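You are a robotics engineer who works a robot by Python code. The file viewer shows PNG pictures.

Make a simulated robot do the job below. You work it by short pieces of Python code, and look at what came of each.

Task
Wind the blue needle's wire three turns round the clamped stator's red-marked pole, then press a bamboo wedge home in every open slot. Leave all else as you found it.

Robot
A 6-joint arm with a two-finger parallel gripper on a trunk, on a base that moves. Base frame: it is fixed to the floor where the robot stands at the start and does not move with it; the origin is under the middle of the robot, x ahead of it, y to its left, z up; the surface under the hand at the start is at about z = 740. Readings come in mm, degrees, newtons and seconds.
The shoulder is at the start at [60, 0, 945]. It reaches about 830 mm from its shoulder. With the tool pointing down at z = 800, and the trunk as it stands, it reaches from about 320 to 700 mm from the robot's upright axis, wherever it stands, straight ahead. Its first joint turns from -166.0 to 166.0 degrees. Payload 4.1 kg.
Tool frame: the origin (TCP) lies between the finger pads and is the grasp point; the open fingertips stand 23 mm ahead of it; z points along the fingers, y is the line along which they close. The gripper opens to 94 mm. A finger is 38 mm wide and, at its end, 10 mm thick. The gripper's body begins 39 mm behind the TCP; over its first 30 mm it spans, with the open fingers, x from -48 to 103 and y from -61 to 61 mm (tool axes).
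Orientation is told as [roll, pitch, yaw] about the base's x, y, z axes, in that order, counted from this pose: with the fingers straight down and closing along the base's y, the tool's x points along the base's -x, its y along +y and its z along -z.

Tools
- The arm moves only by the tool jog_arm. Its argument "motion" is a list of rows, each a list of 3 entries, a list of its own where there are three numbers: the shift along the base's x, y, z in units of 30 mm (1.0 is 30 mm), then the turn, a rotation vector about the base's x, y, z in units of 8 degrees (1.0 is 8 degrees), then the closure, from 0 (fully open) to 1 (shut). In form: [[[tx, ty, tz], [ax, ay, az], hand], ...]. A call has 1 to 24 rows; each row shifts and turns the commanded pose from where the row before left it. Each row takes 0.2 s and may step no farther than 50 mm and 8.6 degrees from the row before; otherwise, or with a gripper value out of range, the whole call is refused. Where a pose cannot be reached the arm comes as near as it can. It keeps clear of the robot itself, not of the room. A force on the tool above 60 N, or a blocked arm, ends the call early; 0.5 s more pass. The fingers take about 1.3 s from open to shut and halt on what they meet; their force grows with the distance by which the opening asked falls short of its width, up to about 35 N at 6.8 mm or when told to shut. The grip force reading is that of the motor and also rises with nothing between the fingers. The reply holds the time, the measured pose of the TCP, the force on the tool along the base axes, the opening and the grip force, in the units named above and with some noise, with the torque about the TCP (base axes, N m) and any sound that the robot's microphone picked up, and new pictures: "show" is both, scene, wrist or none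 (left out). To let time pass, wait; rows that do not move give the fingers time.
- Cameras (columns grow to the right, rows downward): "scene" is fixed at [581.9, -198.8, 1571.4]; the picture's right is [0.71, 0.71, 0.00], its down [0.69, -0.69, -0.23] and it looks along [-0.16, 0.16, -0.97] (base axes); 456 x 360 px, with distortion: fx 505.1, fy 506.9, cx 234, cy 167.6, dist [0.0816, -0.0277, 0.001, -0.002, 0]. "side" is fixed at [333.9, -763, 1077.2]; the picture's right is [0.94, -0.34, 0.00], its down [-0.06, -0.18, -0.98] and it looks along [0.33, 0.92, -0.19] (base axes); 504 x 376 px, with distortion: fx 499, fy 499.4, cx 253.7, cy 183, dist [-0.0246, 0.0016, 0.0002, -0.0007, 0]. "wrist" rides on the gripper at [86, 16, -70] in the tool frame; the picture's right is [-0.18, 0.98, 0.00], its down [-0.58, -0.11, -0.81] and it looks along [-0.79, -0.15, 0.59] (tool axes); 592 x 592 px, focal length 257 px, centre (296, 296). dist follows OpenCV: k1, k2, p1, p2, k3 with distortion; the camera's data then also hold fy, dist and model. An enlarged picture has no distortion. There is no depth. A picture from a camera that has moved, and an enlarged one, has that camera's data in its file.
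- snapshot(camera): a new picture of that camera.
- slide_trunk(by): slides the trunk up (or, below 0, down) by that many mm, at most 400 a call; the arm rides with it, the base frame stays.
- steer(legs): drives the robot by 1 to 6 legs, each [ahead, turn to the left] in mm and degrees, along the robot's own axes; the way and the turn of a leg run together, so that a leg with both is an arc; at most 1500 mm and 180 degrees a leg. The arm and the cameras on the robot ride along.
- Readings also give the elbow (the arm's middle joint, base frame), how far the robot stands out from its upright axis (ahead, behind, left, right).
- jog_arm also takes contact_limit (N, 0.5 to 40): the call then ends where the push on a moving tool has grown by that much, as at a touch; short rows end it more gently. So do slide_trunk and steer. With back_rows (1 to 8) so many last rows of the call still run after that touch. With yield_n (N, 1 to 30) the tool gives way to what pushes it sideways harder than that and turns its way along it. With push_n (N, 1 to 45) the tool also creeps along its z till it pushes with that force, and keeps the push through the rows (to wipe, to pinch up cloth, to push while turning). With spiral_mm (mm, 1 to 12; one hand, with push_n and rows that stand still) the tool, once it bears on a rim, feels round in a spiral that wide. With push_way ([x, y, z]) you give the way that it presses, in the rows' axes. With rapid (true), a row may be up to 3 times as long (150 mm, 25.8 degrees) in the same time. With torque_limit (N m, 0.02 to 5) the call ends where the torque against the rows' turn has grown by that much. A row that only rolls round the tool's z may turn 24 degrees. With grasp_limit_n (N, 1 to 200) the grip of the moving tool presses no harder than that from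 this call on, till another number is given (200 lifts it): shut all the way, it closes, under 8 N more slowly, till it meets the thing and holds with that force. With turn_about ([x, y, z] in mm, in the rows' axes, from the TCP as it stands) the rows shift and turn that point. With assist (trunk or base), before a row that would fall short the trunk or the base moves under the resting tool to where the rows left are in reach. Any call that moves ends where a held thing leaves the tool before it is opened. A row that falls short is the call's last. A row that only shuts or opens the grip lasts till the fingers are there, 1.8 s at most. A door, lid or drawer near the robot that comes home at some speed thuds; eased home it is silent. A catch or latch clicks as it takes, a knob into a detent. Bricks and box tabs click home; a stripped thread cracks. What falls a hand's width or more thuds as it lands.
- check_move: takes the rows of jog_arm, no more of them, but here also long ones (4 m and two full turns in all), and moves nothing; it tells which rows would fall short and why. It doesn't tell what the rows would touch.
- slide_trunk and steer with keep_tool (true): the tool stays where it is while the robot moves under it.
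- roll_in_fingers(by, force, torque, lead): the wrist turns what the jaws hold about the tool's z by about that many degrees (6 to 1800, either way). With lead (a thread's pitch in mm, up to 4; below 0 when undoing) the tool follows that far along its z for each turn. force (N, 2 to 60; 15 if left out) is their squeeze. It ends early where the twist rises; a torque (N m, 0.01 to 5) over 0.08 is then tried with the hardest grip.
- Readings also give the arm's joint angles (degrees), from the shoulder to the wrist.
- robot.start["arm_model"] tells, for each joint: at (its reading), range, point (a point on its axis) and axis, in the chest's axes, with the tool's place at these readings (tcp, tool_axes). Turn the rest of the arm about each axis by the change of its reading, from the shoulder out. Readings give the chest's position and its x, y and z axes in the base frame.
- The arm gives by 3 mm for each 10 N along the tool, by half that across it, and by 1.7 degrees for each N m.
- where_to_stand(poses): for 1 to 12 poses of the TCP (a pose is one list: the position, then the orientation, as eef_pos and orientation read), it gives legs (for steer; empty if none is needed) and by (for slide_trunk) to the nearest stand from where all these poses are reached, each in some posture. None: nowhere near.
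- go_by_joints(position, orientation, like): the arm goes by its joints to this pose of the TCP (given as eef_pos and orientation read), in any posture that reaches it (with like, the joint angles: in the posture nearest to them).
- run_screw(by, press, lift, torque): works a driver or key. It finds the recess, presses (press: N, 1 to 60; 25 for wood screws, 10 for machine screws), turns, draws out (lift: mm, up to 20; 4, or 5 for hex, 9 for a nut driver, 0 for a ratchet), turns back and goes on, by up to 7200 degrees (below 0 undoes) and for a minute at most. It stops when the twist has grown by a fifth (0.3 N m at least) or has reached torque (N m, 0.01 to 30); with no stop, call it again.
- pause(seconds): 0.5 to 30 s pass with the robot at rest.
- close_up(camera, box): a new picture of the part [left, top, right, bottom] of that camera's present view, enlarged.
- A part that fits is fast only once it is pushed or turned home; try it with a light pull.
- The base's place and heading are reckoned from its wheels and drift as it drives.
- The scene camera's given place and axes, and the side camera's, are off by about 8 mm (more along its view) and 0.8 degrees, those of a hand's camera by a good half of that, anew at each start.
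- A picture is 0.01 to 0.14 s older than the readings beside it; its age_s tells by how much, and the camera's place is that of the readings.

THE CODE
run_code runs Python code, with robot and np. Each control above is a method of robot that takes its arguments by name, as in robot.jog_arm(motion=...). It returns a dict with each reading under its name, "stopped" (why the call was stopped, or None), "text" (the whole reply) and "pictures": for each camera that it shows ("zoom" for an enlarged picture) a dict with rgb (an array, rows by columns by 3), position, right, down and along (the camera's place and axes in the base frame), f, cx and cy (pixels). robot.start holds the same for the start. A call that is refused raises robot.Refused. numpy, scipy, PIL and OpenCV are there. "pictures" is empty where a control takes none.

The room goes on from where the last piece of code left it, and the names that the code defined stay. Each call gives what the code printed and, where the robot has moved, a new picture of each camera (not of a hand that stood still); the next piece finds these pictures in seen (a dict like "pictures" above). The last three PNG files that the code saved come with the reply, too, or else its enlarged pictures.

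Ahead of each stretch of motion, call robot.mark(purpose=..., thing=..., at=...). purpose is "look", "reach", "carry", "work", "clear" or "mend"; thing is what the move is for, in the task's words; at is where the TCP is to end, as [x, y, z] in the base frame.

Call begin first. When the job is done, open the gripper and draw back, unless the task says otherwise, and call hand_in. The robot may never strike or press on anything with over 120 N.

Request:
begin()

```text
The code runs in /workdir/runs/start0.
clock: 0.0
eef_pos: [408.1, -283.0, 956.3]
orientation: [-0.1, 0.0, 0.0]
force: [0.8, 0.1, 0.1]
moment: [-0.01, 0.01, 0.01]
width: 94.0
grip_force: 0.0
joint angles: [39.1, 16.7, 0.0, 96.7, 0.0, 66.6, -39.1]
elbow: [158.8, -76.7, 1233.4]
trunk travel left (down, up): [-375.0, 215.0]
robot x, y, heading: [-1.6, -0.8, 0.1]
stands out: [461.0, 255.0, 268.0, 343.0]
chest position: [-1.5, 0.9, 944.6]
chest axes: [[1.0, 0.0, 0.0], [0.0, 1.0, 0.0], [0.0, 0.0, 1.0]]
at 0 s; pictures: scene, wrist, side
```

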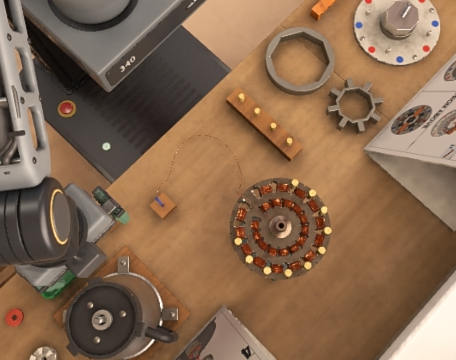

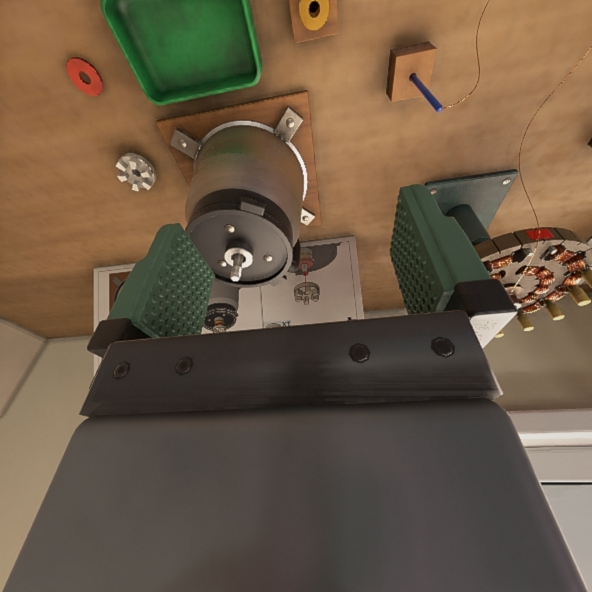

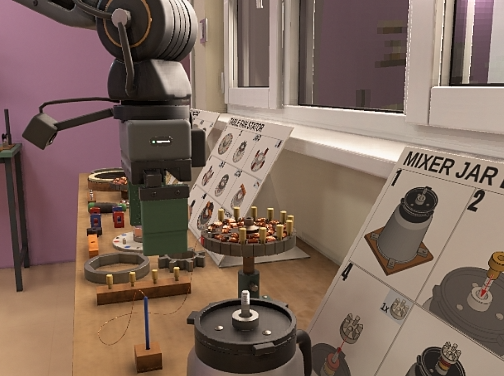

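```python
import pprint
print(robot.start.keys())
for k,v in robot.start.items():
    if k!='pictures': print(k, v)
for k,p in robot.start['pictures'].items():
    print(k,{a:(b if a!='rgb' else b.shape) for a,b in p.items()})
r=robot.close_up(camera='scene',box=[220,165,345,290])
print({a:(b if a!='rgb' else b.shape) for a,b in r['pictures']['zoom'].items()})
r=robot.close_up(camera='side',box=[190,190,310,310])
r=robot.close_up(camera='scene',box=[135,75,315,230])
```

```text
dict_keys(['stopped', 'text', 'clock', 'eef_pos', 'orientation', 'force', 'moment', 'width', 'grip_force', 'joint angles', 'elbow', 'trunk travel left (down, up)', 'robot x, y, heading', 'stands out', 'chest position', 'chest axes', 'pictures', 'arm_model'])
stopped None
text clock: 0.0
eef_pos: [408.1, -283.0, 956.3]
orientation: [-0.1, 0.0, 0.0]
force: [0.8, 0.1, 0.1]
moment: [-0.01, 0.01, 0.01]
width: 94.0
grip_force: 0.0
joint angles: [39.1, 16.7, 0.0, 96.7, 0.0, 66.6, -39.1]
elbow: [158.8, -76.7, 1233.4]
trunk travel left (down, up): [-375.0, 215.0]
robot x, y, heading: [-1.6, -0.8, 0.1]
stands out: [461.0, 255.0, 268.0, 343.0]
chest position: [-1.5, 0.9, 944.6]
chest axes: [[1.0, 0.0, 0.0], [0.0, 1.0, 0.0], [0.0, 0.0, 1.0]]
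clock 0.0
eef_pos [408.1, -283.0, 956.3]
orientation [-0.1, 0.0, 0.0]
force [0.8, 0.1, 0.1]
moment [-0.01, 0.01, 0.01]
width 94.0
grip_force 0.0
joint angles [39.1, 16.7, 0.0, 96.7, 0.0, 66.6, -39.1]
elbow [158.8, -76.7, 1233.4]
trunk travel left (down, up) [-375.0, 215.0]
robot x, y, heading [-1.6, -0.8, 0.1]
stands out [461.0, 255.0, 268.0, 343.0]
chest position [-1.5, 0.9, 944.6]
chest axes [[1.0, 0.0, 0.0], [0.0, 1.0, 0.0], [0.0, 0.0, 1.0]]
arm_model {'at': [39.07, 16.72, 0.0, 96.69, 0.0, 66.59, -39.06], 'range': [[-164.0, 164.0], [-84.0, 118.0], [0.0, 0.0], [2.0, 147.0], [-164.0, 164.0], [-115.0, 115.0], [-172.0, 172.0]], 'point': [[60.0, 0.0, -160.8], [60.0, 0.0, 0.1], [80.9, -17.0, 89.8], [156.7, -78.5, 288.6], [244.7, -149.9, 279.0], [407.9, -282.4, 188.0], [407.9, -282.4, 118.0]], 'axis': [[0.0, 0.0, -1.0], [0.6303, 0.7764, 0.0], [0.0, 0.0, 0.0], [0.6303, 0.7764, 0.0], [0.7124, -0.5784, -0.3974], [0.6302, 0.7764, -0.0001], [-0.0001, 0.0, -1.0]], 'slides': [False, False, False, False, False, False, False], 'tcp': [407.8, -282.4, 11.0], 'tool_axes': [[-1.0, 0.0001, 0.0001], [0.0001, 1.0, 0.0], [-0.0001, 0.0, -1.0]]}
scene {'position': array([ 581.9, -198.8, 1571.4]), 'right': array([0.7089, 0.7053, 0.    ]), 'down': array([ 0.6871, -0.6906, -0.2258]), 'along': array([-0.1592,  0.16  , -0.9742]), 'f': 505.1, 'cx': 234.0, 'cy': 167.6, 'fy': 506.9, 'dist': array([ 0.0816, -0.0277,  0.001 , -0.002 ,  0.    ]), 'model': 'radial', 'age_s': 0.091, 'rgb': (360, 456, 3)}
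wrist {'position': array([ 320.5, -266.4, 1025. ]), 'right': array([ 0.1841,  0.9829, -0.0027]), 'down': array([ 0.5813, -0.1066,  0.8067]), 'along': array([ 0.7926, -0.1501, -0.591 ]), 'f': 257.3, 'cx': 296.0, 'cy': 296.0, 'age_s': 0.027, 'rgb': (592, 592, 3)}
side {'position': array([ 333.9, -763. , 1077.2]), 'right': array([ 0.941 , -0.3384,  0.    ]), 'down': array([-0.063 , -0.1753, -0.9825]), 'along': array([ 0.3325,  0.9245, -0.1863]), 'f': 499.0, 'cx': 253.7, 'cy': 183.0, 'fy': 499.4, 'dist': array([-0.0246,  0.0016,  0.0002, -0.0007,  0.    ]), 'model': 'radial', 'age_s': 0.094, 'rgb': (376, 504, 3)}
{'position': array([ 581.9, -198.8, 1571.4]), 'right': array([0.7089, 0.7053, 0.    ]), 'down': array([ 0.6871, -0.6906, -0.2258]), 'along': array([-0.1592,  0.16  , -0.9742]), 'f': 1465.8, 'cx': 87.6, 'cy': 7.6, 'age_s': 0.091, 'rgb': (360, 456, 3)}
at 0 s; pictures: 002_zoom.png, 003_zoom.png, 004_zoom.png
```

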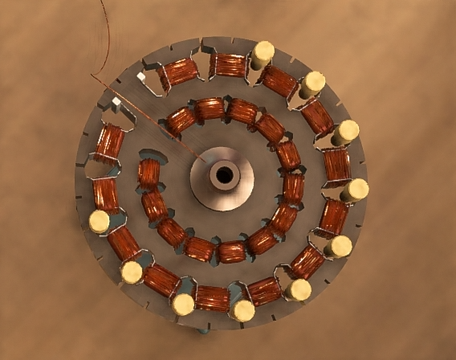

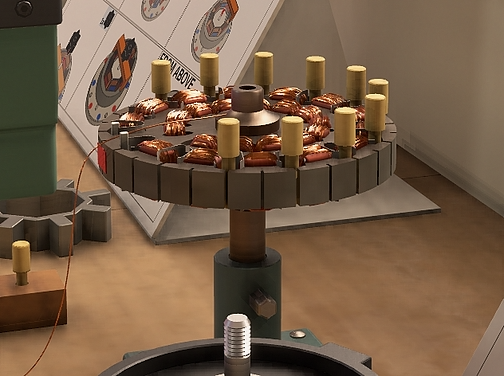

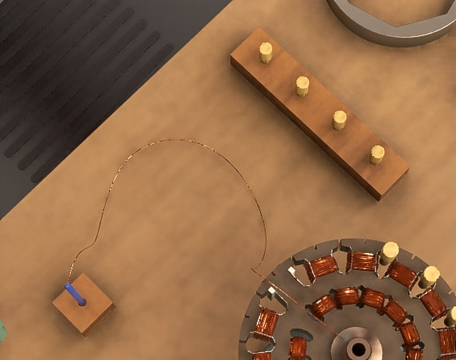

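```python
from PIL import Image
import cv2
def zoom(cam,box,name=None,scale=2):
    r=robot.close_up(camera=cam,box=box)
    p=r['pictures']['zoom']
    if name:
        im=Image.fromarray(p['rgb']); im=im.resize((im.width*scale,im.height*scale),Image.LANCZOS); im.save(name)
    return p
z1=zoom('scene',[228,170,294,222],'a.png')
z2=zoom('wrist',[470,205,592,335],'b.png')
z3=zoom('side',[175,105,305,245],'c.png')
```

```text
at 0 s; pictures: a.png, b.png, c.png
```

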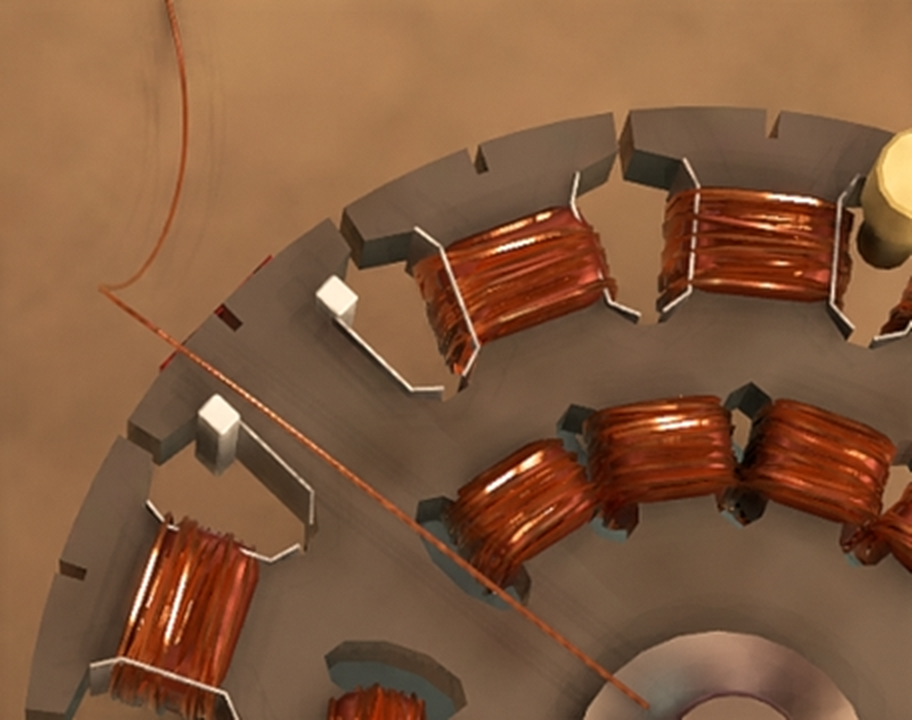

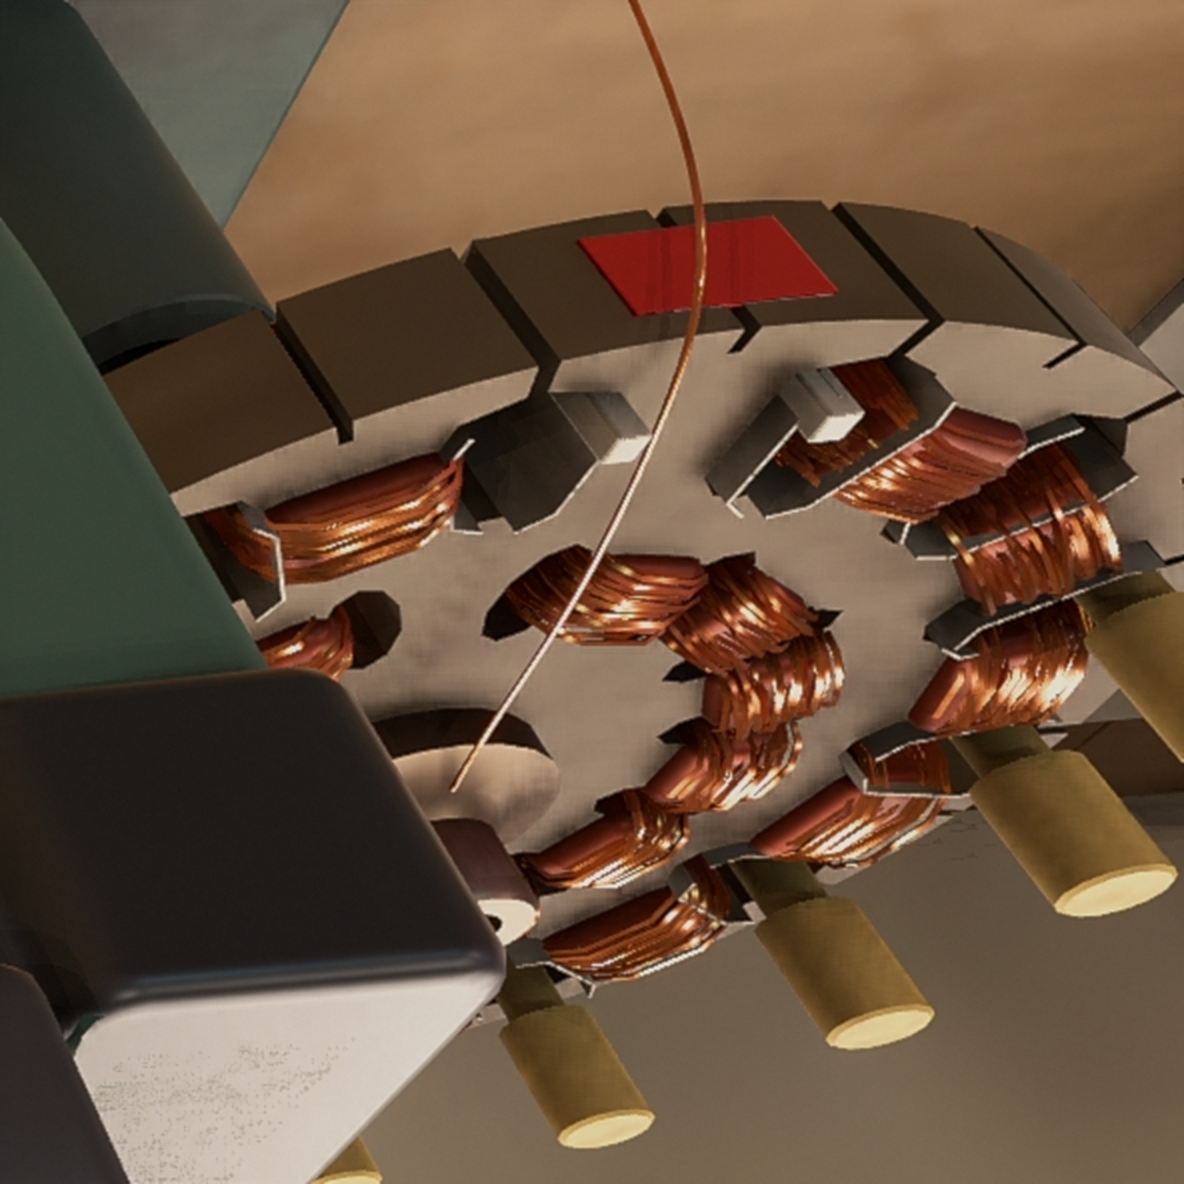

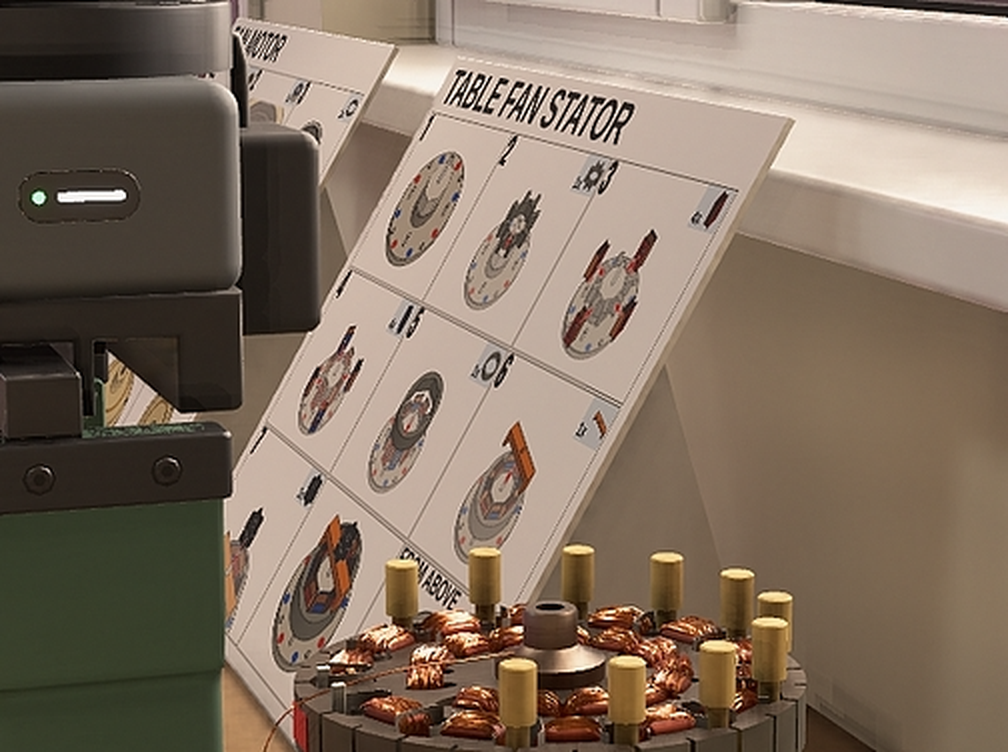

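```python
z4=zoom('side',[85,260,205,376],'a.png')
z5=zoom('wrist',[375,20,495,140],'b.png')
z6=zoom('side',[190,200,260,270],'c.png')
```

```text
at 0 s; pictures: a.png, b.png, c.png
```

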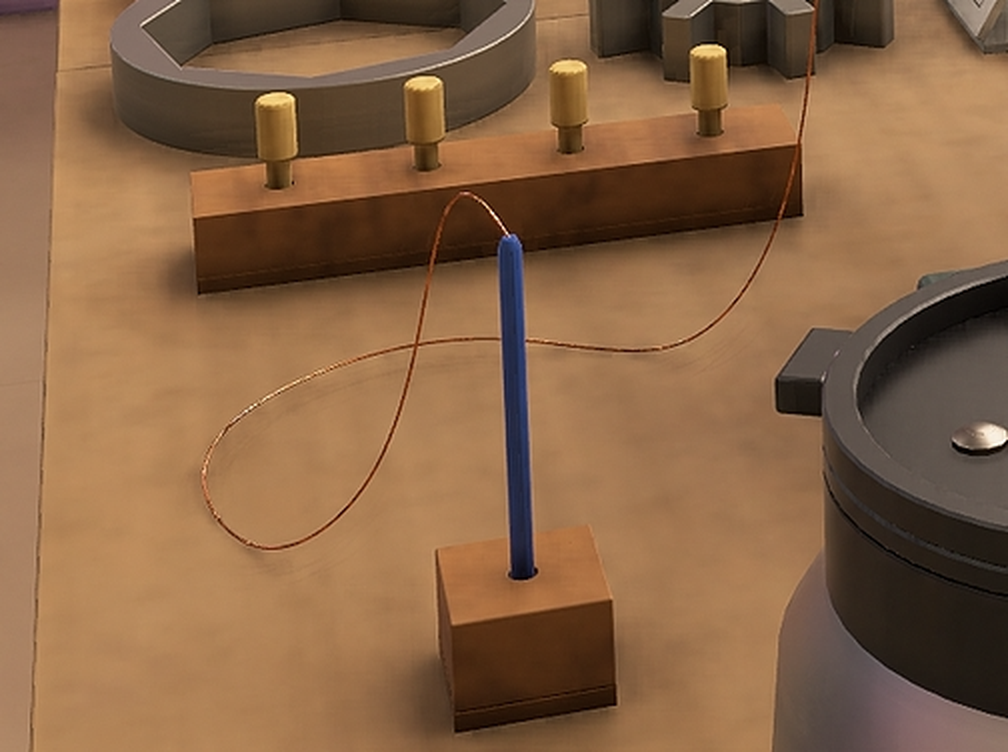

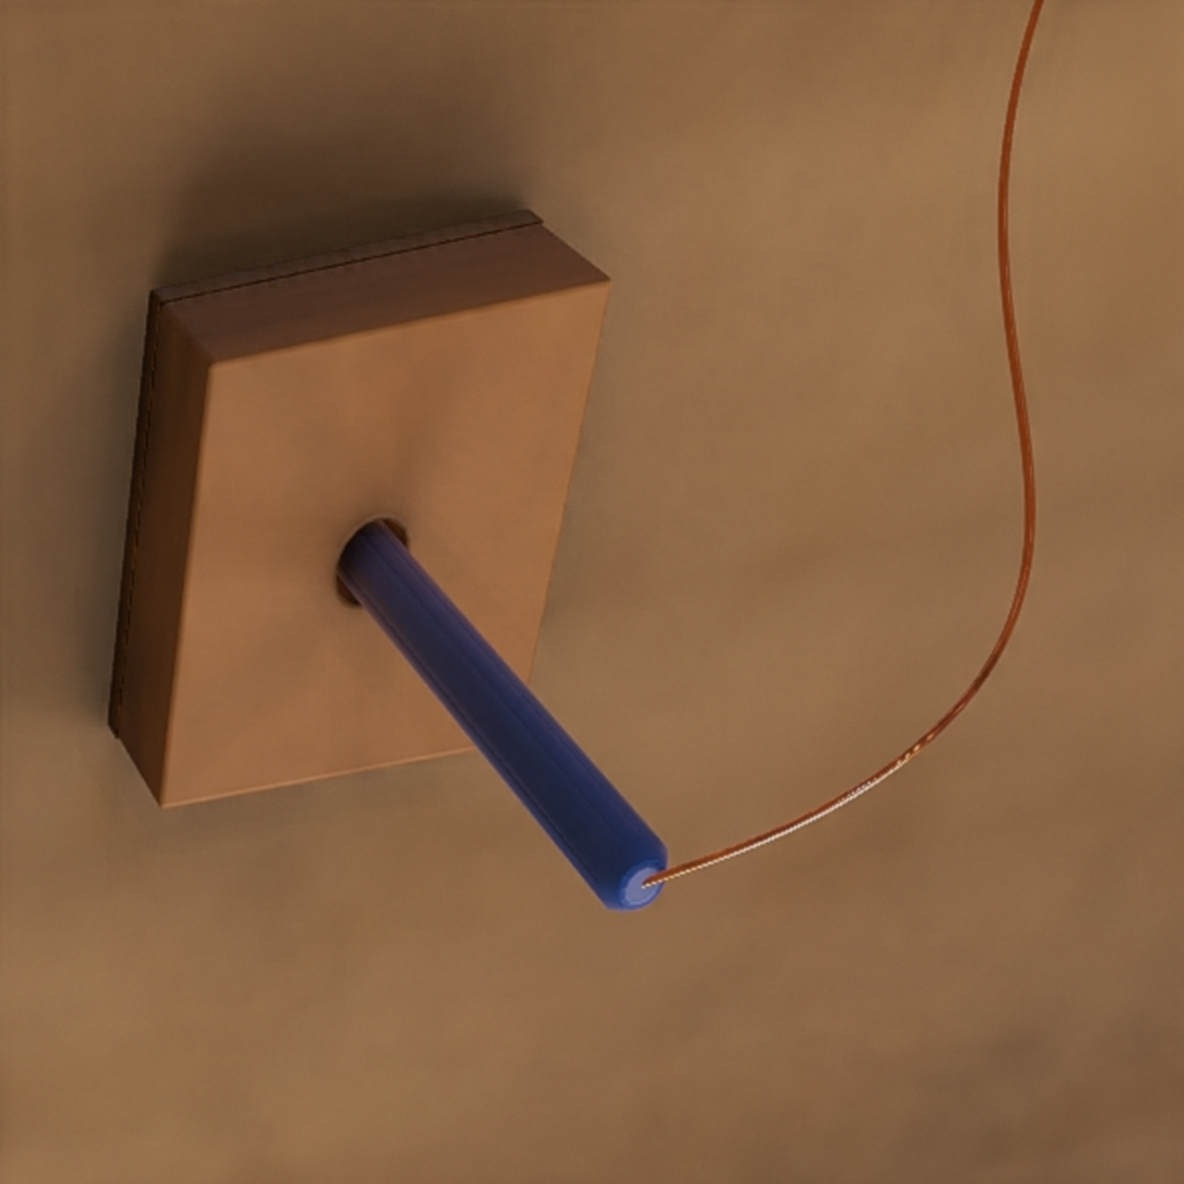

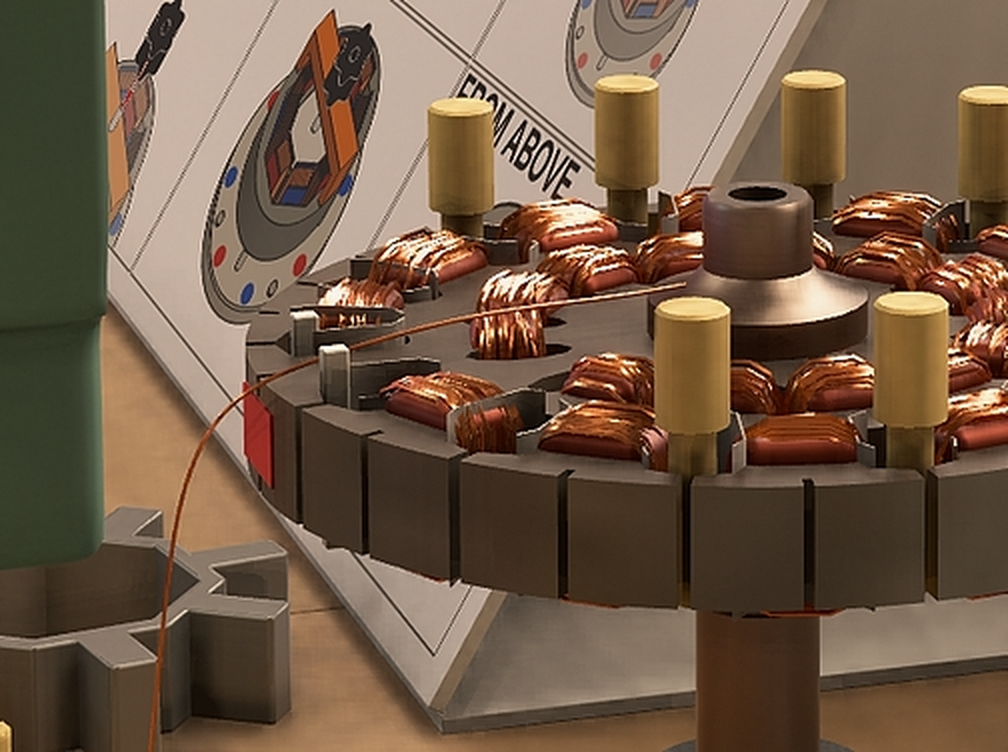

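```python
np.set_printoptions(precision=2,suppress=True,linewidth=160)
def ray(p,u,v,s=1):
    # pixel (u,v) in picture shown at scale s
    u=(u+0.5)/s-0.5; v=(v+0.5)/s-0.5
    fy=p.get('fy',p['f'])
    x=(u-p['cx'])/p['f']; y=(v-p['cy'])/fy
    if 'dist' in p:
        K=np.array([[p['f'],0,p['cx']],[0,fy,p['cy']],[0,0,1]])
        x,y=cv2.undistortPoints(np.array([[[u,v]]],float),K,np.array(p['dist']))[0,0]
    d=np.array(p['along'])+x*np.array(p['right'])+y*np.array(p['down'])
    return np.array(p['position'],float),d/np.linalg.norm(d)
def tri(*rs):
    A=np.zeros((3,3));b=np.zeros(3)
    for o,d in rs:
        M=np.eye(3)-np.outer(d,d);A+=M;b+=M@o
    X=np.linalg.solve(A,b)
    return X,[round(float(np.linalg.norm(np.cross(X-o,d))),1) for o,d in rs]
def onz(r,z):
    o,d=r; return o+d*(z-o[2])/d[2]
def proj(p,X,s=1):
    X=np.atleast_2d(X)-p['position']
    x=X@p['right']/(X@p['along']);y=X@p['down']/(X@p['along'])
    if 'dist' in p:
        k1,k2,p1,p2,k3=p['dist'];r2=x*x+y*y;k=1+k1*r2+k2*r2**2
        x,y=x*k+2*p1*x*y+p2*(r2+2*x*x),y*k+p1*(r2+2*y*y)+2*p2*x*y
    u=p['cx']+p['f']*x;v=p['cy']+p.get('fy',p['f'])*y
    return np.stack([(u+.5)*s-.5,(v+.5)*s-.5],1).squeeze()
z7=zoom('scene',[135,175,195,225],'a.png')
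z8=zoom('scene',[222,172,342,287],'b.png',3)
z9=zoom('scene',[220,82,310,165],'c.png')
print(tri(ray(z4,510,238,2),ray(z5,640,886,2)))
print(tri(ray(z4,523,573,2),ray(z5,372,562,2)))
print('postA',tri(ray(z1,218,412,2),ray(z2,622,449,2),ray(z6,334,348,2)))
print('postB',tri(ray(z1,336,294,2),ray(z2,834,424,2),ray(z6,304,314,2)))
print('anchor',tri(ray(z1,648,707,2),ray(z2,455,790,2),ray(z6,686,286,2)))
```

```text
(array([ 401.  , -186.95,  829.65]), [1.6, 1.6])
(array([ 400.69, -186.6 ,  761.46]), [1.6, 1.6])
postA (array([ 505.88, -105.56,  874.65]), [4.5, 3.6, 4.0])
postB (array([506.01, -88.57, 874.6 ]), [4.3, 3.7, 4.0])
anchor (array([557.7 , -96.66, 875.72]), [4.2, 3.6, 4.2])
at 0 s; pictures: a.png, b.png, c.png
```

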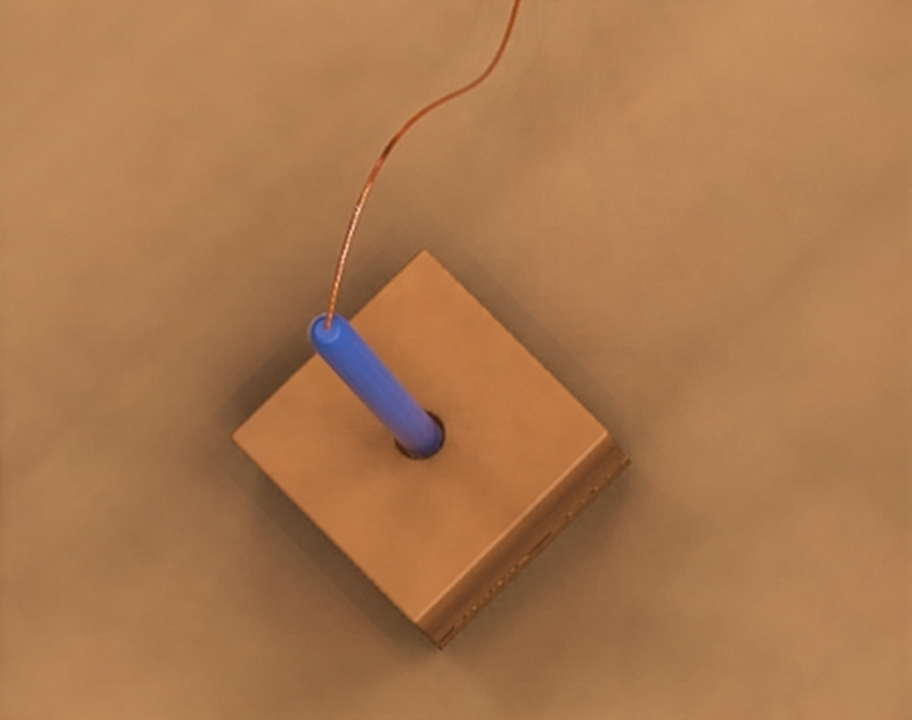

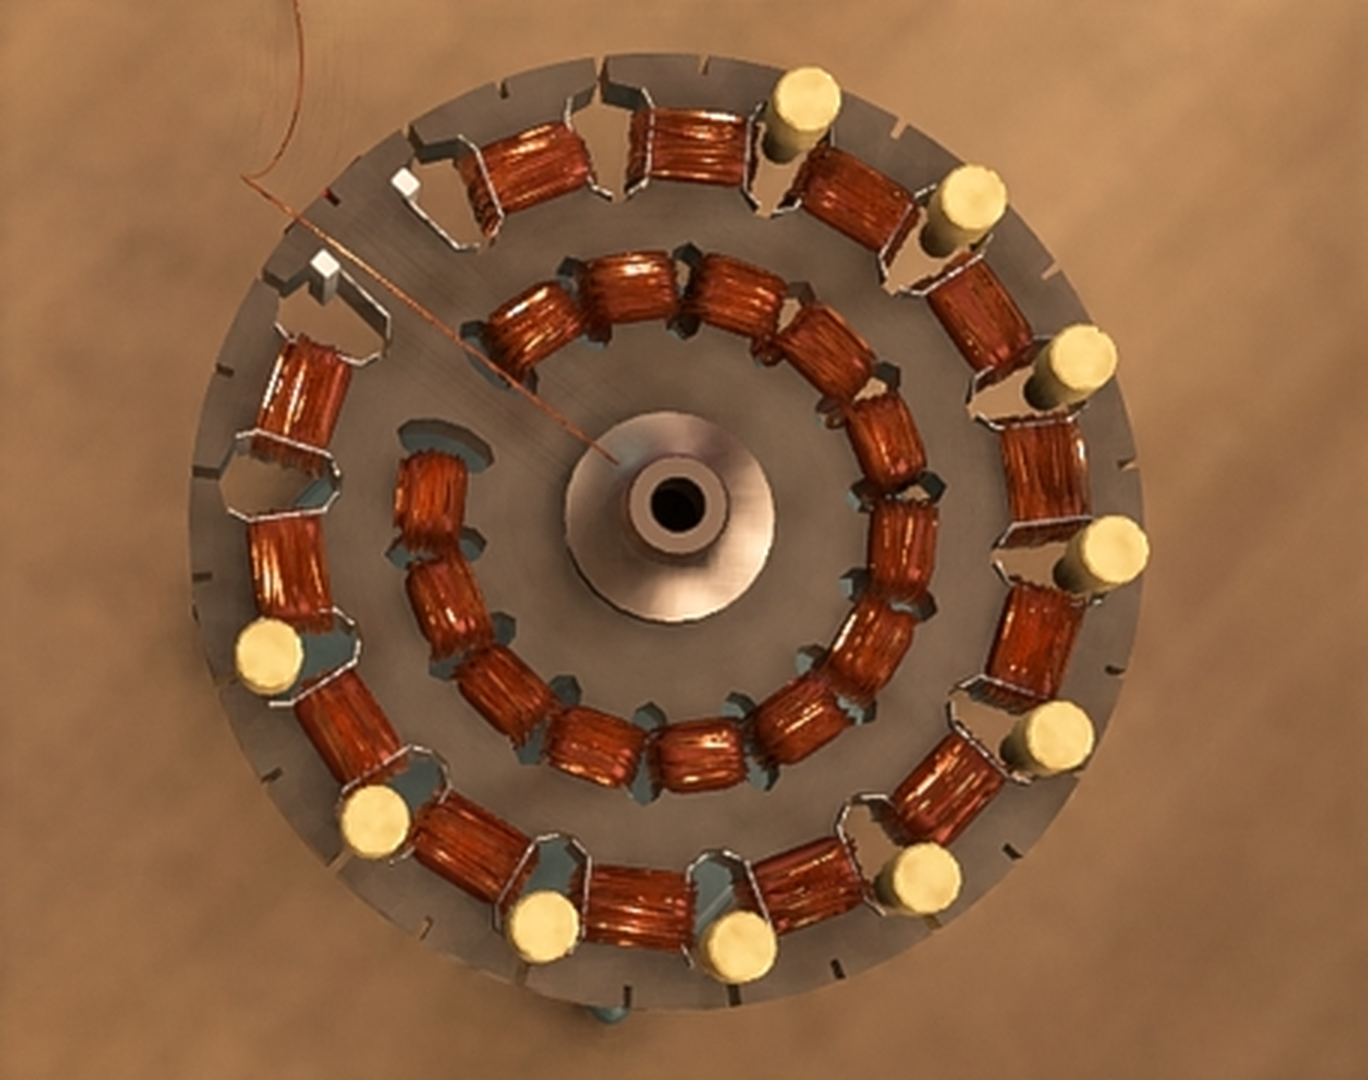

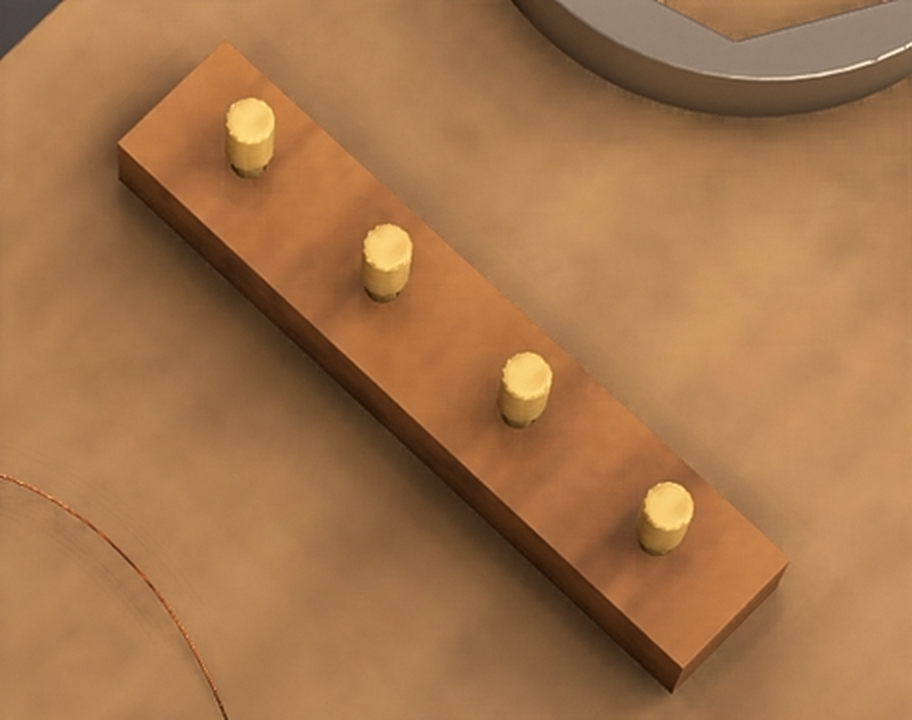

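```python
from scipy.optimize import least_squares
from scipy.spatial.transform import Rotation as Rot
def ray(p,u,v,s=1):
    u=u/s; v=v/s
    fy=p.get('fy',p['f'])
    x=(u-p['cx'])/p['f']; y=(v-p['cy'])/fy
    if 'dist' in p:
        K=np.array([[p['f'],0,p['cx']],[0,fy,p['cy']],[0,0,1]])
        x,y=cv2.undistortPoints(np.array([[[u,v]]],float),K,np.array(p['dist']))[0,0]
    d=np.array(p['along'])+x*np.array(p['right'])+y*np.array(p['down'])
    return np.array(p['position'],float),d/np.linalg.norm(d)
obs={ # name: list of (cam, pic,u,v,s)
'ntop':[('side',z4,510,238,2),('wrist',z5,640,886,2),('scene',z7,327,329,2)],
'nhole':[('side',z4,523,573,2),('wrist',z5,372,562,2),('scene',z7,420,435,2)],
'b_mm':[('side',z4,453,621,2),('wrist',z5,213,364,2),('scene',z7,232,437,2)],
'b_mp':[('side',z4,436,548,2),('wrist',z5,610,279,2),('scene',z7,424,250,2)],
'b_pm':[('side',z4,612,599,2),('wrist',z5,163,806,2),('scene',z7,416,623,2)],
'b_pp':[('side',z4,590,526,2),('scene',z7,608,433,2)],
'b_pm0':[('side',z4,617,705,2),('wrist',z5,109,725,2),('scene',z7,441,650,2)],
'postA':[('scene',z1,218,412,2),('wrist',z2,622,449,2),('side',z6,334,348,2)],
'postB':[('scene',z1,336,294,2),('wrist',z2,834,424,2),('side',z6,304,314,2)],
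'anchor':[('scene',z1,648,707,2),('wrist',z2,455,790,2),('side',z6,686,286,2)],
'hub':[('scene',z8,678,505,3),('side',z6,757,193,2)],
'w3':[('scene',z8,808,99,3),('side',z6,461,103,2),],
'w4':[('scene',z8,974,198,3),('side',z6,626,80,2),('wrist',z2,1116,890,2)],
'w5':[('scene',z8,1084,357,3),('side',z6,813,76,2),('wrist',z2,880,1027,2)],
'w6':[('scene',z8,1116,549,3),('side',z6,990,92,2),('wrist',z2,607,1129,2)],
'w12':[('scene',z8,268,655,3),('side',z6,692,305,2)],
'w11':[('scene',z8,374,821,3),('side',z6,911,301,2)],
'r0':[('scene',z9,251,119,2),('side',z4,275,99,2)],
'r1':[('scene',z9,388,245,2),('side',z4,423,82,2)],
'r2':[('scene',z9,527,374,2),('side',z4,567,66,2)],
'r3':[('scene',z9,668,504,2),('side',z4,708,50,2)],
'rk_mm':[('scene',z9,118,146,2),('side',z4,195,218,2)],
'rk_pm':[('scene',z9,681,668,2),('side',z4,801,144,2)],
'rk_pm0':[('scene',z9,673,692,2),('side',z4,803,215,2)],
'rk_mp':[('scene',z9,225,41,2),('side',z4,191,172,2)],
}
for k,v in obs.items():
    print(k,tri(*[ray(*o[1:]) for o in v]))
```

```text
ntop (array([ 404.5 , -187.95,  827.79]), [3.3, 4.5, 6.9])
nhole (array([ 404.4 , -187.82,  759.53]), [3.4, 5.0, 7.5])
b_mm (array([ 389.48, -202.66,  760.47]), [3.3, 5.3, 7.9])
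b_mp (array([ 389.63, -173.26,  760.25]), [3.1, 4.9, 7.3])
b_pm (array([ 419.12, -202.48,  758.73]), [3.7, 5.1, 7.8])
b_pp (array([ 421.71, -175.01,  761.51]), [4.8, 4.8])
b_pm0 (array([ 419.28, -202.77,  737.04]), [3.7, 5.1, 7.8])
postA (array([ 505.95, -105.53,  874.61]), [4.5, 3.6, 4.0])
postB (array([506.08, -88.54, 874.56]), [4.3, 3.7, 3.9])
anchor (array([557.77, -96.63, 875.69]), [4.2, 3.5, 4.1])
hub (array([568.91, -97.6 , 891.29]), [3.4, 3.4])
w3 (array([542.36, -42.43, 893.24]), [2.7, 2.7])
w4 (array([568.74, -35.03, 889.13]), [3.2, 4.3, 3.9])
w5 (array([595.89, -41.  , 888.81]), [3.0, 4.4, 4.0])
w6 (array([617.58, -58.  , 888.49]), [3.3, 4.6, 4.1])
w12 (array([ 541.74, -153.67,  893.14]), [4.3, 4.3])
w11 (array([ 568.59, -159.48,  892.76]), [4.2, 4.2])
r0 (array([374.03,  26.04, 783.11]), [2.0, 2.0])
r1 (array([410.07,  26.47, 782.78]), [2.1, 2.1])
r2 (array([446.26,  26.79, 782.34]), [2.2, 2.2])
r3 (array([482.6 ,  27.13, 782.03]), [2.0, 2.0])
rk_mm (array([353.42,  10.06, 761.09]), [2.4, 2.4])
rk_pm (array([503.56,  11.98, 759.07]), [2.4, 2.4])
rk_pm0 (array([503.83,  12.53, 739.25]), [2.4, 2.4])
rk_mp (array([353.38,  40.17, 761.3 ]), [1.9, 1.9])
at 0 s; pictures: none, as the robot has not moved
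```

```python
def Rtool(ori):
    return Rot.from_euler('xyz',ori,degrees=True).as_matrix()@np.diag([-1.,1,-1])
for p in (z2,z5): p['tcp']=np.array(robot.start['eef_pos']); p['R']=Rtool(robot.start['orientation'])
CORR={'scene':np.zeros(6),'side':np.zeros(6),'wrist':np.zeros(6)}
def fix(cam,p,c=None):
    c=CORR[cam] if c is None else c
    B=np.stack([p['right'],p['down'],p['along']],1)
    B2=B@Rot.from_rotvec(np.radians(c[3:])).as_matrix()
    q=dict(p);q['position']=p['position']+B@c[:3];q['right'],q['down'],q['along']=B2.T
    return q
def proj(p,X,s=1):
    X=np.atleast_2d(X)-p['position']
    x=X@p['right']/(X@p['along']);y=X@p['down']/(X@p['along'])
    if 'dist' in p:
        k1,k2,p1,p2,k3=p['dist'];r2=x*x+y*y;k=1+k1*r2+k2*r2**2
        x,y=x*k+2*p1*x*y+p2*(r2+2*x*x),y*k+p1*(r2+2*y*y)+2*p2*x*y
    u=p['cx']+p['f']*x;v=p['cy']+p.get('fy',p['f'])*y
    return np.stack([u*s,v*s],1).squeeze()
level=[['b_mm','b_mp','b_pm','b_pp'],['postA','postB'],['w3','w4','w5','w6','w11','w12'],['r0','r1','r2','r3'],['rk_mm','rk_pm','rk_mp'],['b_pm0','rk_pm0']]
upright=[('b_pm','b_pm0'),('rk_pm','rk_pm0')]
def bundle():
    names=list(obs)
    X0=np.array([tri(*[ray(fix(o[0],o[1]),*o[2:]) for o in obs[n]])[0] for n in names])
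    cams=['scene','side','wrist']
    sig={'scene':[4,4,8,.5,.5,.5],'side':[4,4,8,.5,.5,.5],'wrist':[2.3,2.3,4,.3,.3,.3]}
    def res(x):
        C={c:x[6*i:6*i+6] for i,c in enumerate(cams)};X=dict(zip(names,x[18:].reshape(-1,3)))
        r=[]
        for c in cams: r+=list(C[c]/sig[c])
        for n in names:
            for o in obs[n]:
                oo,d=ray(fix(o[0],o[1],C[o[0]]),*o[2:]); r+=list(np.cross(X[n]-oo,d)/0.3)
        for g in level:
            zs=np.array([X[n][2] for n in g]); r+=list((zs-zs.mean())/0.2)
        for a,b in upright: r+=list((X[a]-X[b])[:2]/0.3)
        return np.array(r)
    s=least_squares(res,np.r_[np.concatenate([CORR[c] for c in cams]),X0.ravel()],loss='soft_l1')
    for i,c in enumerate(cams): CORR[c]=s.x[6*i:6*i+6]
    print('cost',s.cost,CORR)
    return dict(zip(names,s.x[18:].reshape(-1,3)))
P=bundle()
for n in P: print(n,P[n],tri(*[ray(fix(o[0],o[1]),*o[2:]) for o in obs[n]])[1])
```

```text
cost 11.706180292288296 {'scene': array([-0.85, -2.35,  5.58,  0.28,  0.16,  1.47]), 'side': array([ 1.71,  2.25, -2.39, -0.08, -0.  , -0.07]), 'wrist': array([ 0.19,  0.9 , -0.74, -0.52,  0.18,  0.09])}
ntop [ 403.99 -183.69  824.55] [0.0, 0.0, 0.1]
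nhole [ 403.84 -183.68  755.54] [0.0, 0.0, 0.0]
b_mm [ 388.69 -198.29  755.62] [0.2, 0.3, 0.1]
b_mp [ 389.1  -168.49  755.54] [0.1, 0.1, 0.1]
b_pm [ 418.5  -198.98  755.5 ] [0.0, 0.1, 0.1]
b_pp [ 419.02 -169.15  755.45] [0.0, 0.0]
b_pm0 [ 418.6  -199.13  733.45] [0.1, 0.2, 0.1]
postA [ 506.01 -103.17  873.83] [0.2, 0.2, 0.1]
postB [506.29 -86.1  873.79] [0.1, 0.0, 0.1]
anchor [557.41 -95.55 875.75] [0.2, 0.4, 0.3]
hub [567.74 -95.85 887.63] [0.0, 0.0]
w3 [541.99 -39.62 889.24] [0.1, 0.1]
w4 [568.9  -34.03 889.19] [0.2, 0.2, 0.1]
w5 [595.7  -40.66 889.2 ] [0.0, 0.1, 0.1]
w6 [616.92 -58.21 889.18] [0.1, 0.1, 0.0]
w12 [ 539.93 -151.31  889.28] [0.1, 0.1]
w11 [ 566.59 -157.98  889.22] [0.0, 0.0]
r0 [373.4   34.82 776.14] [0.0, 0.0]
r1 [409.78  34.12 776.16] [0.0, 0.0]
r2 [446.23  33.26 776.16] [0.0, 0.0]
r3 [482.75  32.49 776.18] [0.1, 0.1]
rk_mm [352.26  19.51 753.41] [0.1, 0.1]
rk_pm [503.59  16.72 753.36] [0.1, 0.1]
rk_pm0 [503.68  16.89 733.47] [0.1, 0.1]
rk_mp [352.56  49.95 753.43] [0.1, 0.1]
at 0 s; pictures: none, as the robot has not moved
```

```python
def R_(cam,p,u,v,s=2): return ray(fix(cam,p),u,v,s)
for n,a,b in [('gA red',(128,421),(562,359)),('gA nb',(119,436),(535,369)),('gB red',(332,218),(925,319)),('gB nb',(346,207),(945,320))]:
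    print(n,tri(R_('scene',z1,*a),R_('wrist',z2,*b)))
def ortho(cam,p,z,cx,cy,half,ppm=10):
    xs=np.arange(-half,half,1/ppm)+.5/ppm
    # image: up = +x, left = +y
    XX,YY=np.meshgrid(cx-xs,cy-xs,indexing='ij')
    uv=proj(fix(cam,p),np.stack([XX.ravel(),YY.ravel(),np.full(XX.size,z)],1)).reshape(*XX.shape,2).astype(np.float32)-0.5
    im=cv2.remap(p['rgb'],uv[...,0],uv[...,1],cv2.INTER_CUBIC)
    for g in range(int((cx-half)//10*10),int(cx+half)+1,10):
        r=int((cx+half-g)*ppm); cv2.line(im,(0,r),(25,r),(0,255,255),1); cv2.putText(im,str(g),(27,r+4),0,.45,(0,255,255),1)
        for h in range(int((cy-half)//10*10),int(cy+half)+1,10):
            c=int((cy+half-h)*ppm); cv2.drawMarker(im,(c,r),(0,255,255),0,7,1)
    for h in range(int((cy-half)//10*10),int(cy+half)+1,10):
        c=int((cy+half-h)*ppm); cv2.putText(im,str(h),(c-15,14),0,.45,(0,255,255),1)
    return im
Image.fromarray(ortho('scene',z1,868,520,-95,40,14)).save('a.png')
Image.fromarray(ortho('scene',z8,868,568,-96,78,7)).save('b.png')
Image.fromarray(ortho('wrist',z2,868,520,-95,40,14)).save('c.png')
```

```text
gA red (array([ 499.18, -109.09,  868.4 ]), [0.1, 0.1])
gA nb (array([ 499.7 , -111.  ,  868.69]), [0.0, 0.0])
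gB red (array([499.96, -79.63, 868.2 ]), [0.0, 0.0])
gB nb (array([500.27, -77.88, 868.31]), [0.0, 0.0])
at 0 s; pictures: a.png, b.png, c.png
```

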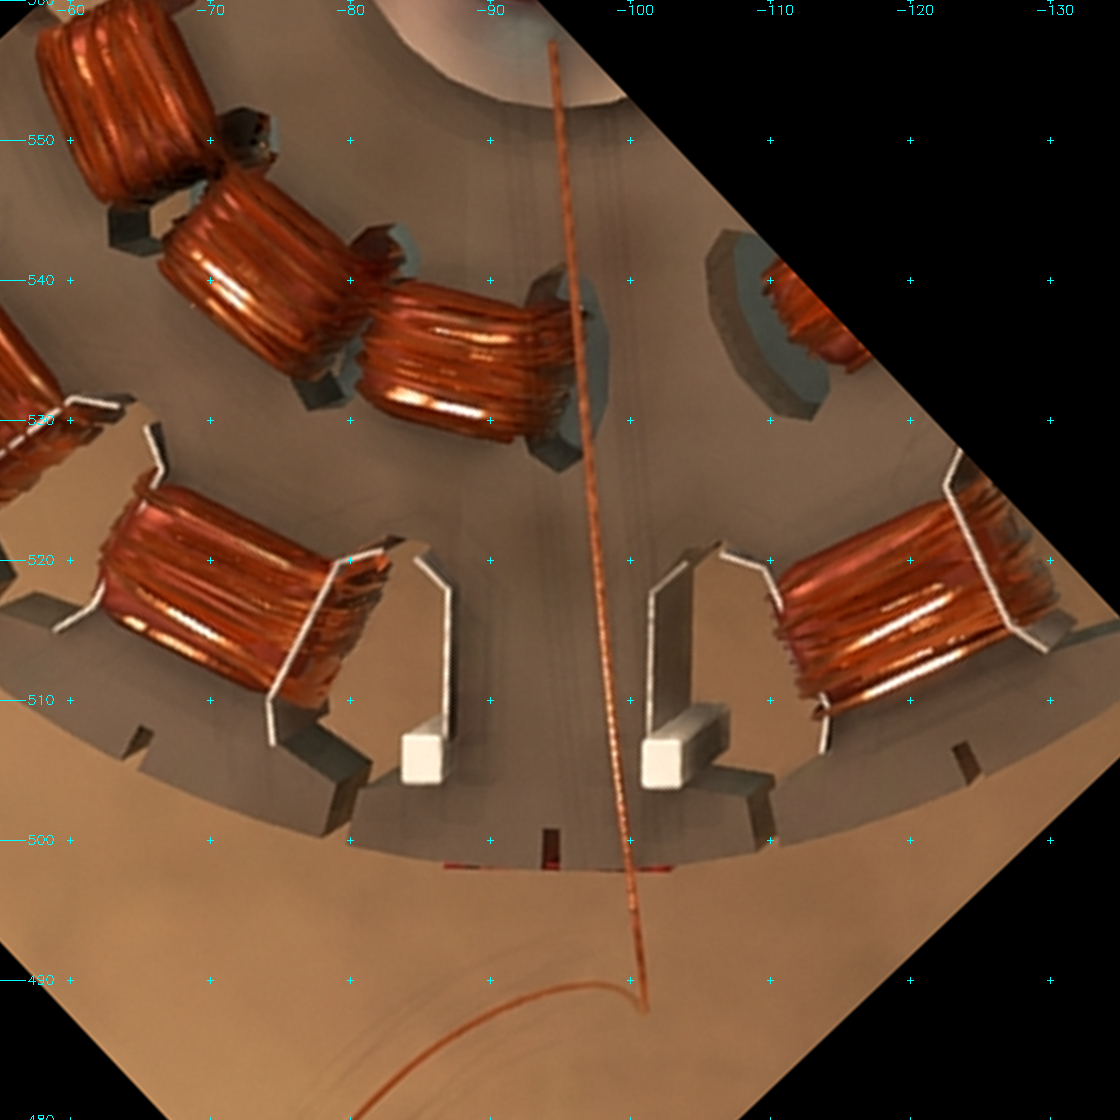

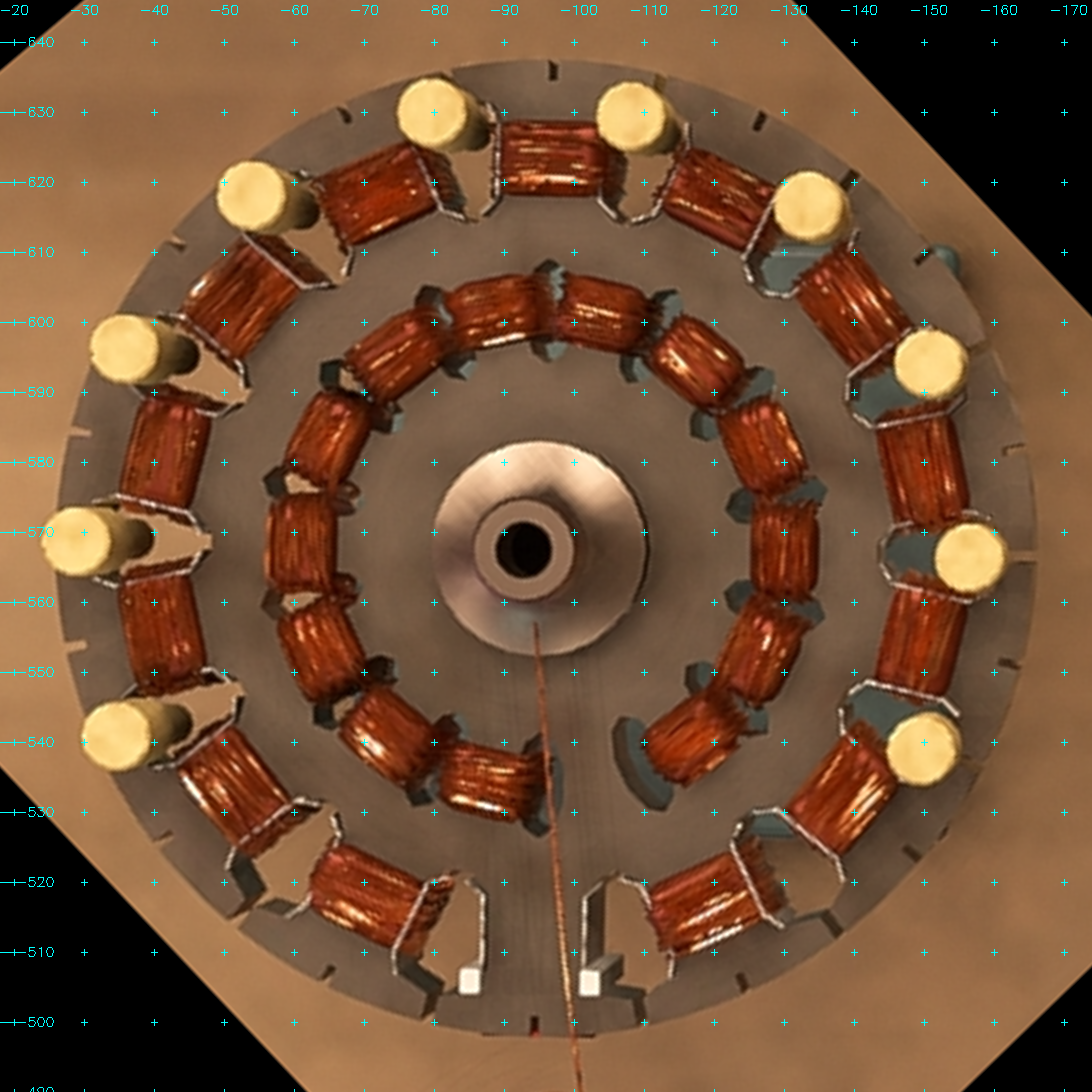

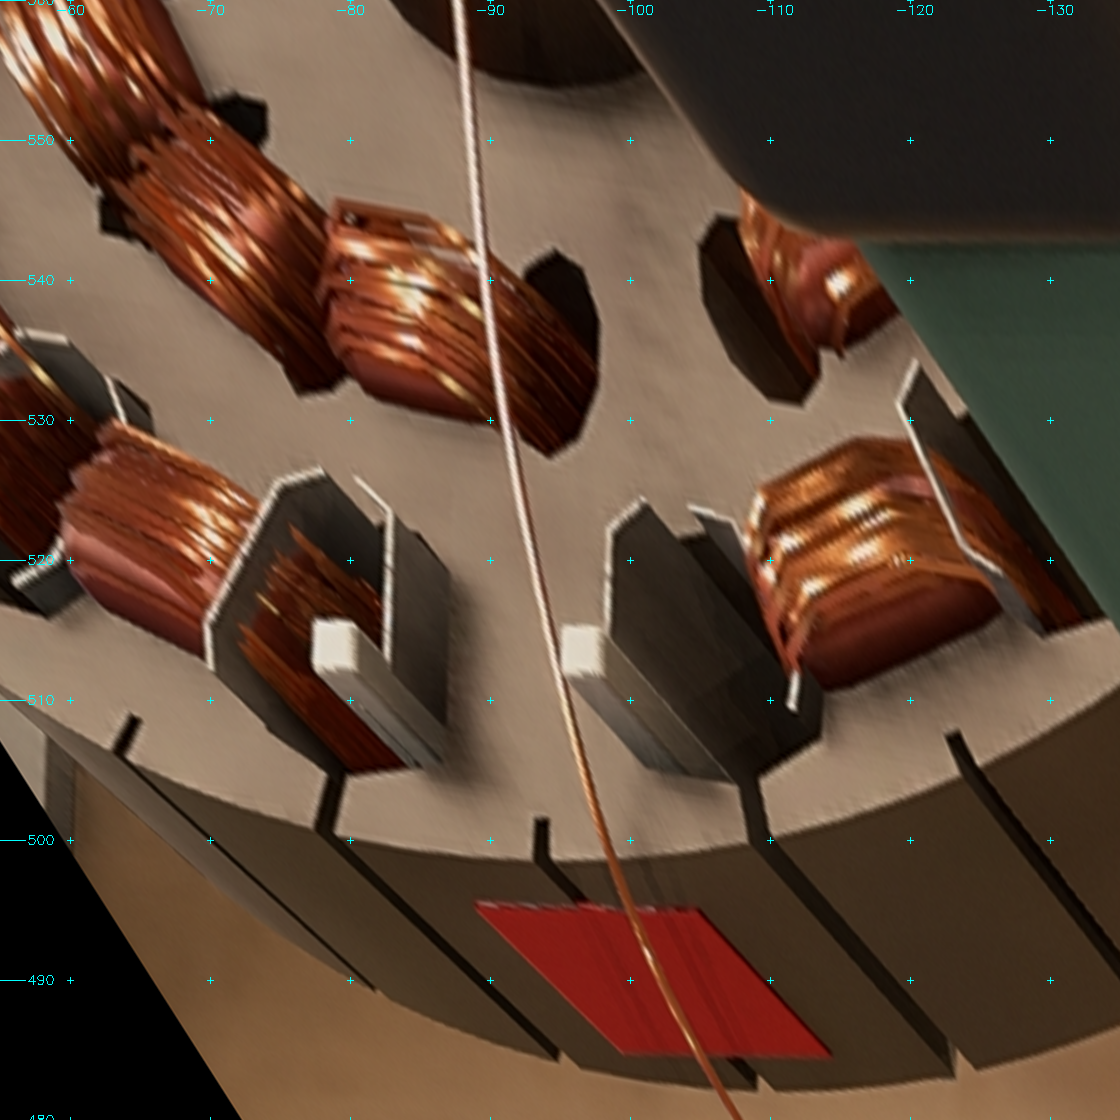

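```python
import os
print(os.cpu_count())
def zat(r,xy):
    o,d=r; t=((np.array(xy)-o[:2])@d[:2])/(d[:2]@d[:2]); return o+t*d
print('bottom gA nb',zat(R_('wrist',z2,455,250),(499.7,-111)),'gB',zat(R_('wrist',z2,822,201),(499.96,-79.6)))
t=onz(R_('side',z6,692,480),868.3);print(t,zat(R_('side',z6,692,603),t[:2]))
S0=robot.start['pictures']['scene']
for uv in [(105,190),(290,0),(200,95)]: print('edge',onz(R_('scene',S0,*uv,1),734))
z10=zoom('scene',[238,190,258,210],'a.png')
z11=zoom('scene',[145,120,265,215],'b.png',3)
z12=zoom('side',[85,215,255,345],'c.png',3)
```

```text
2
bottom gA nb [ 499.45 -110.71  852.94] gB [499.89 -79.53 852.32]
[ 538.06 -156.27  868.3 ] [ 538.01 -156.25  852.19]
edge [ 311.36 -230.65  734.  ]
edge [300.99 241.96 734.  ]
edge [308.8   -1.61 734.  ]
at 0 s; pictures: a.png, b.png, c.png
```

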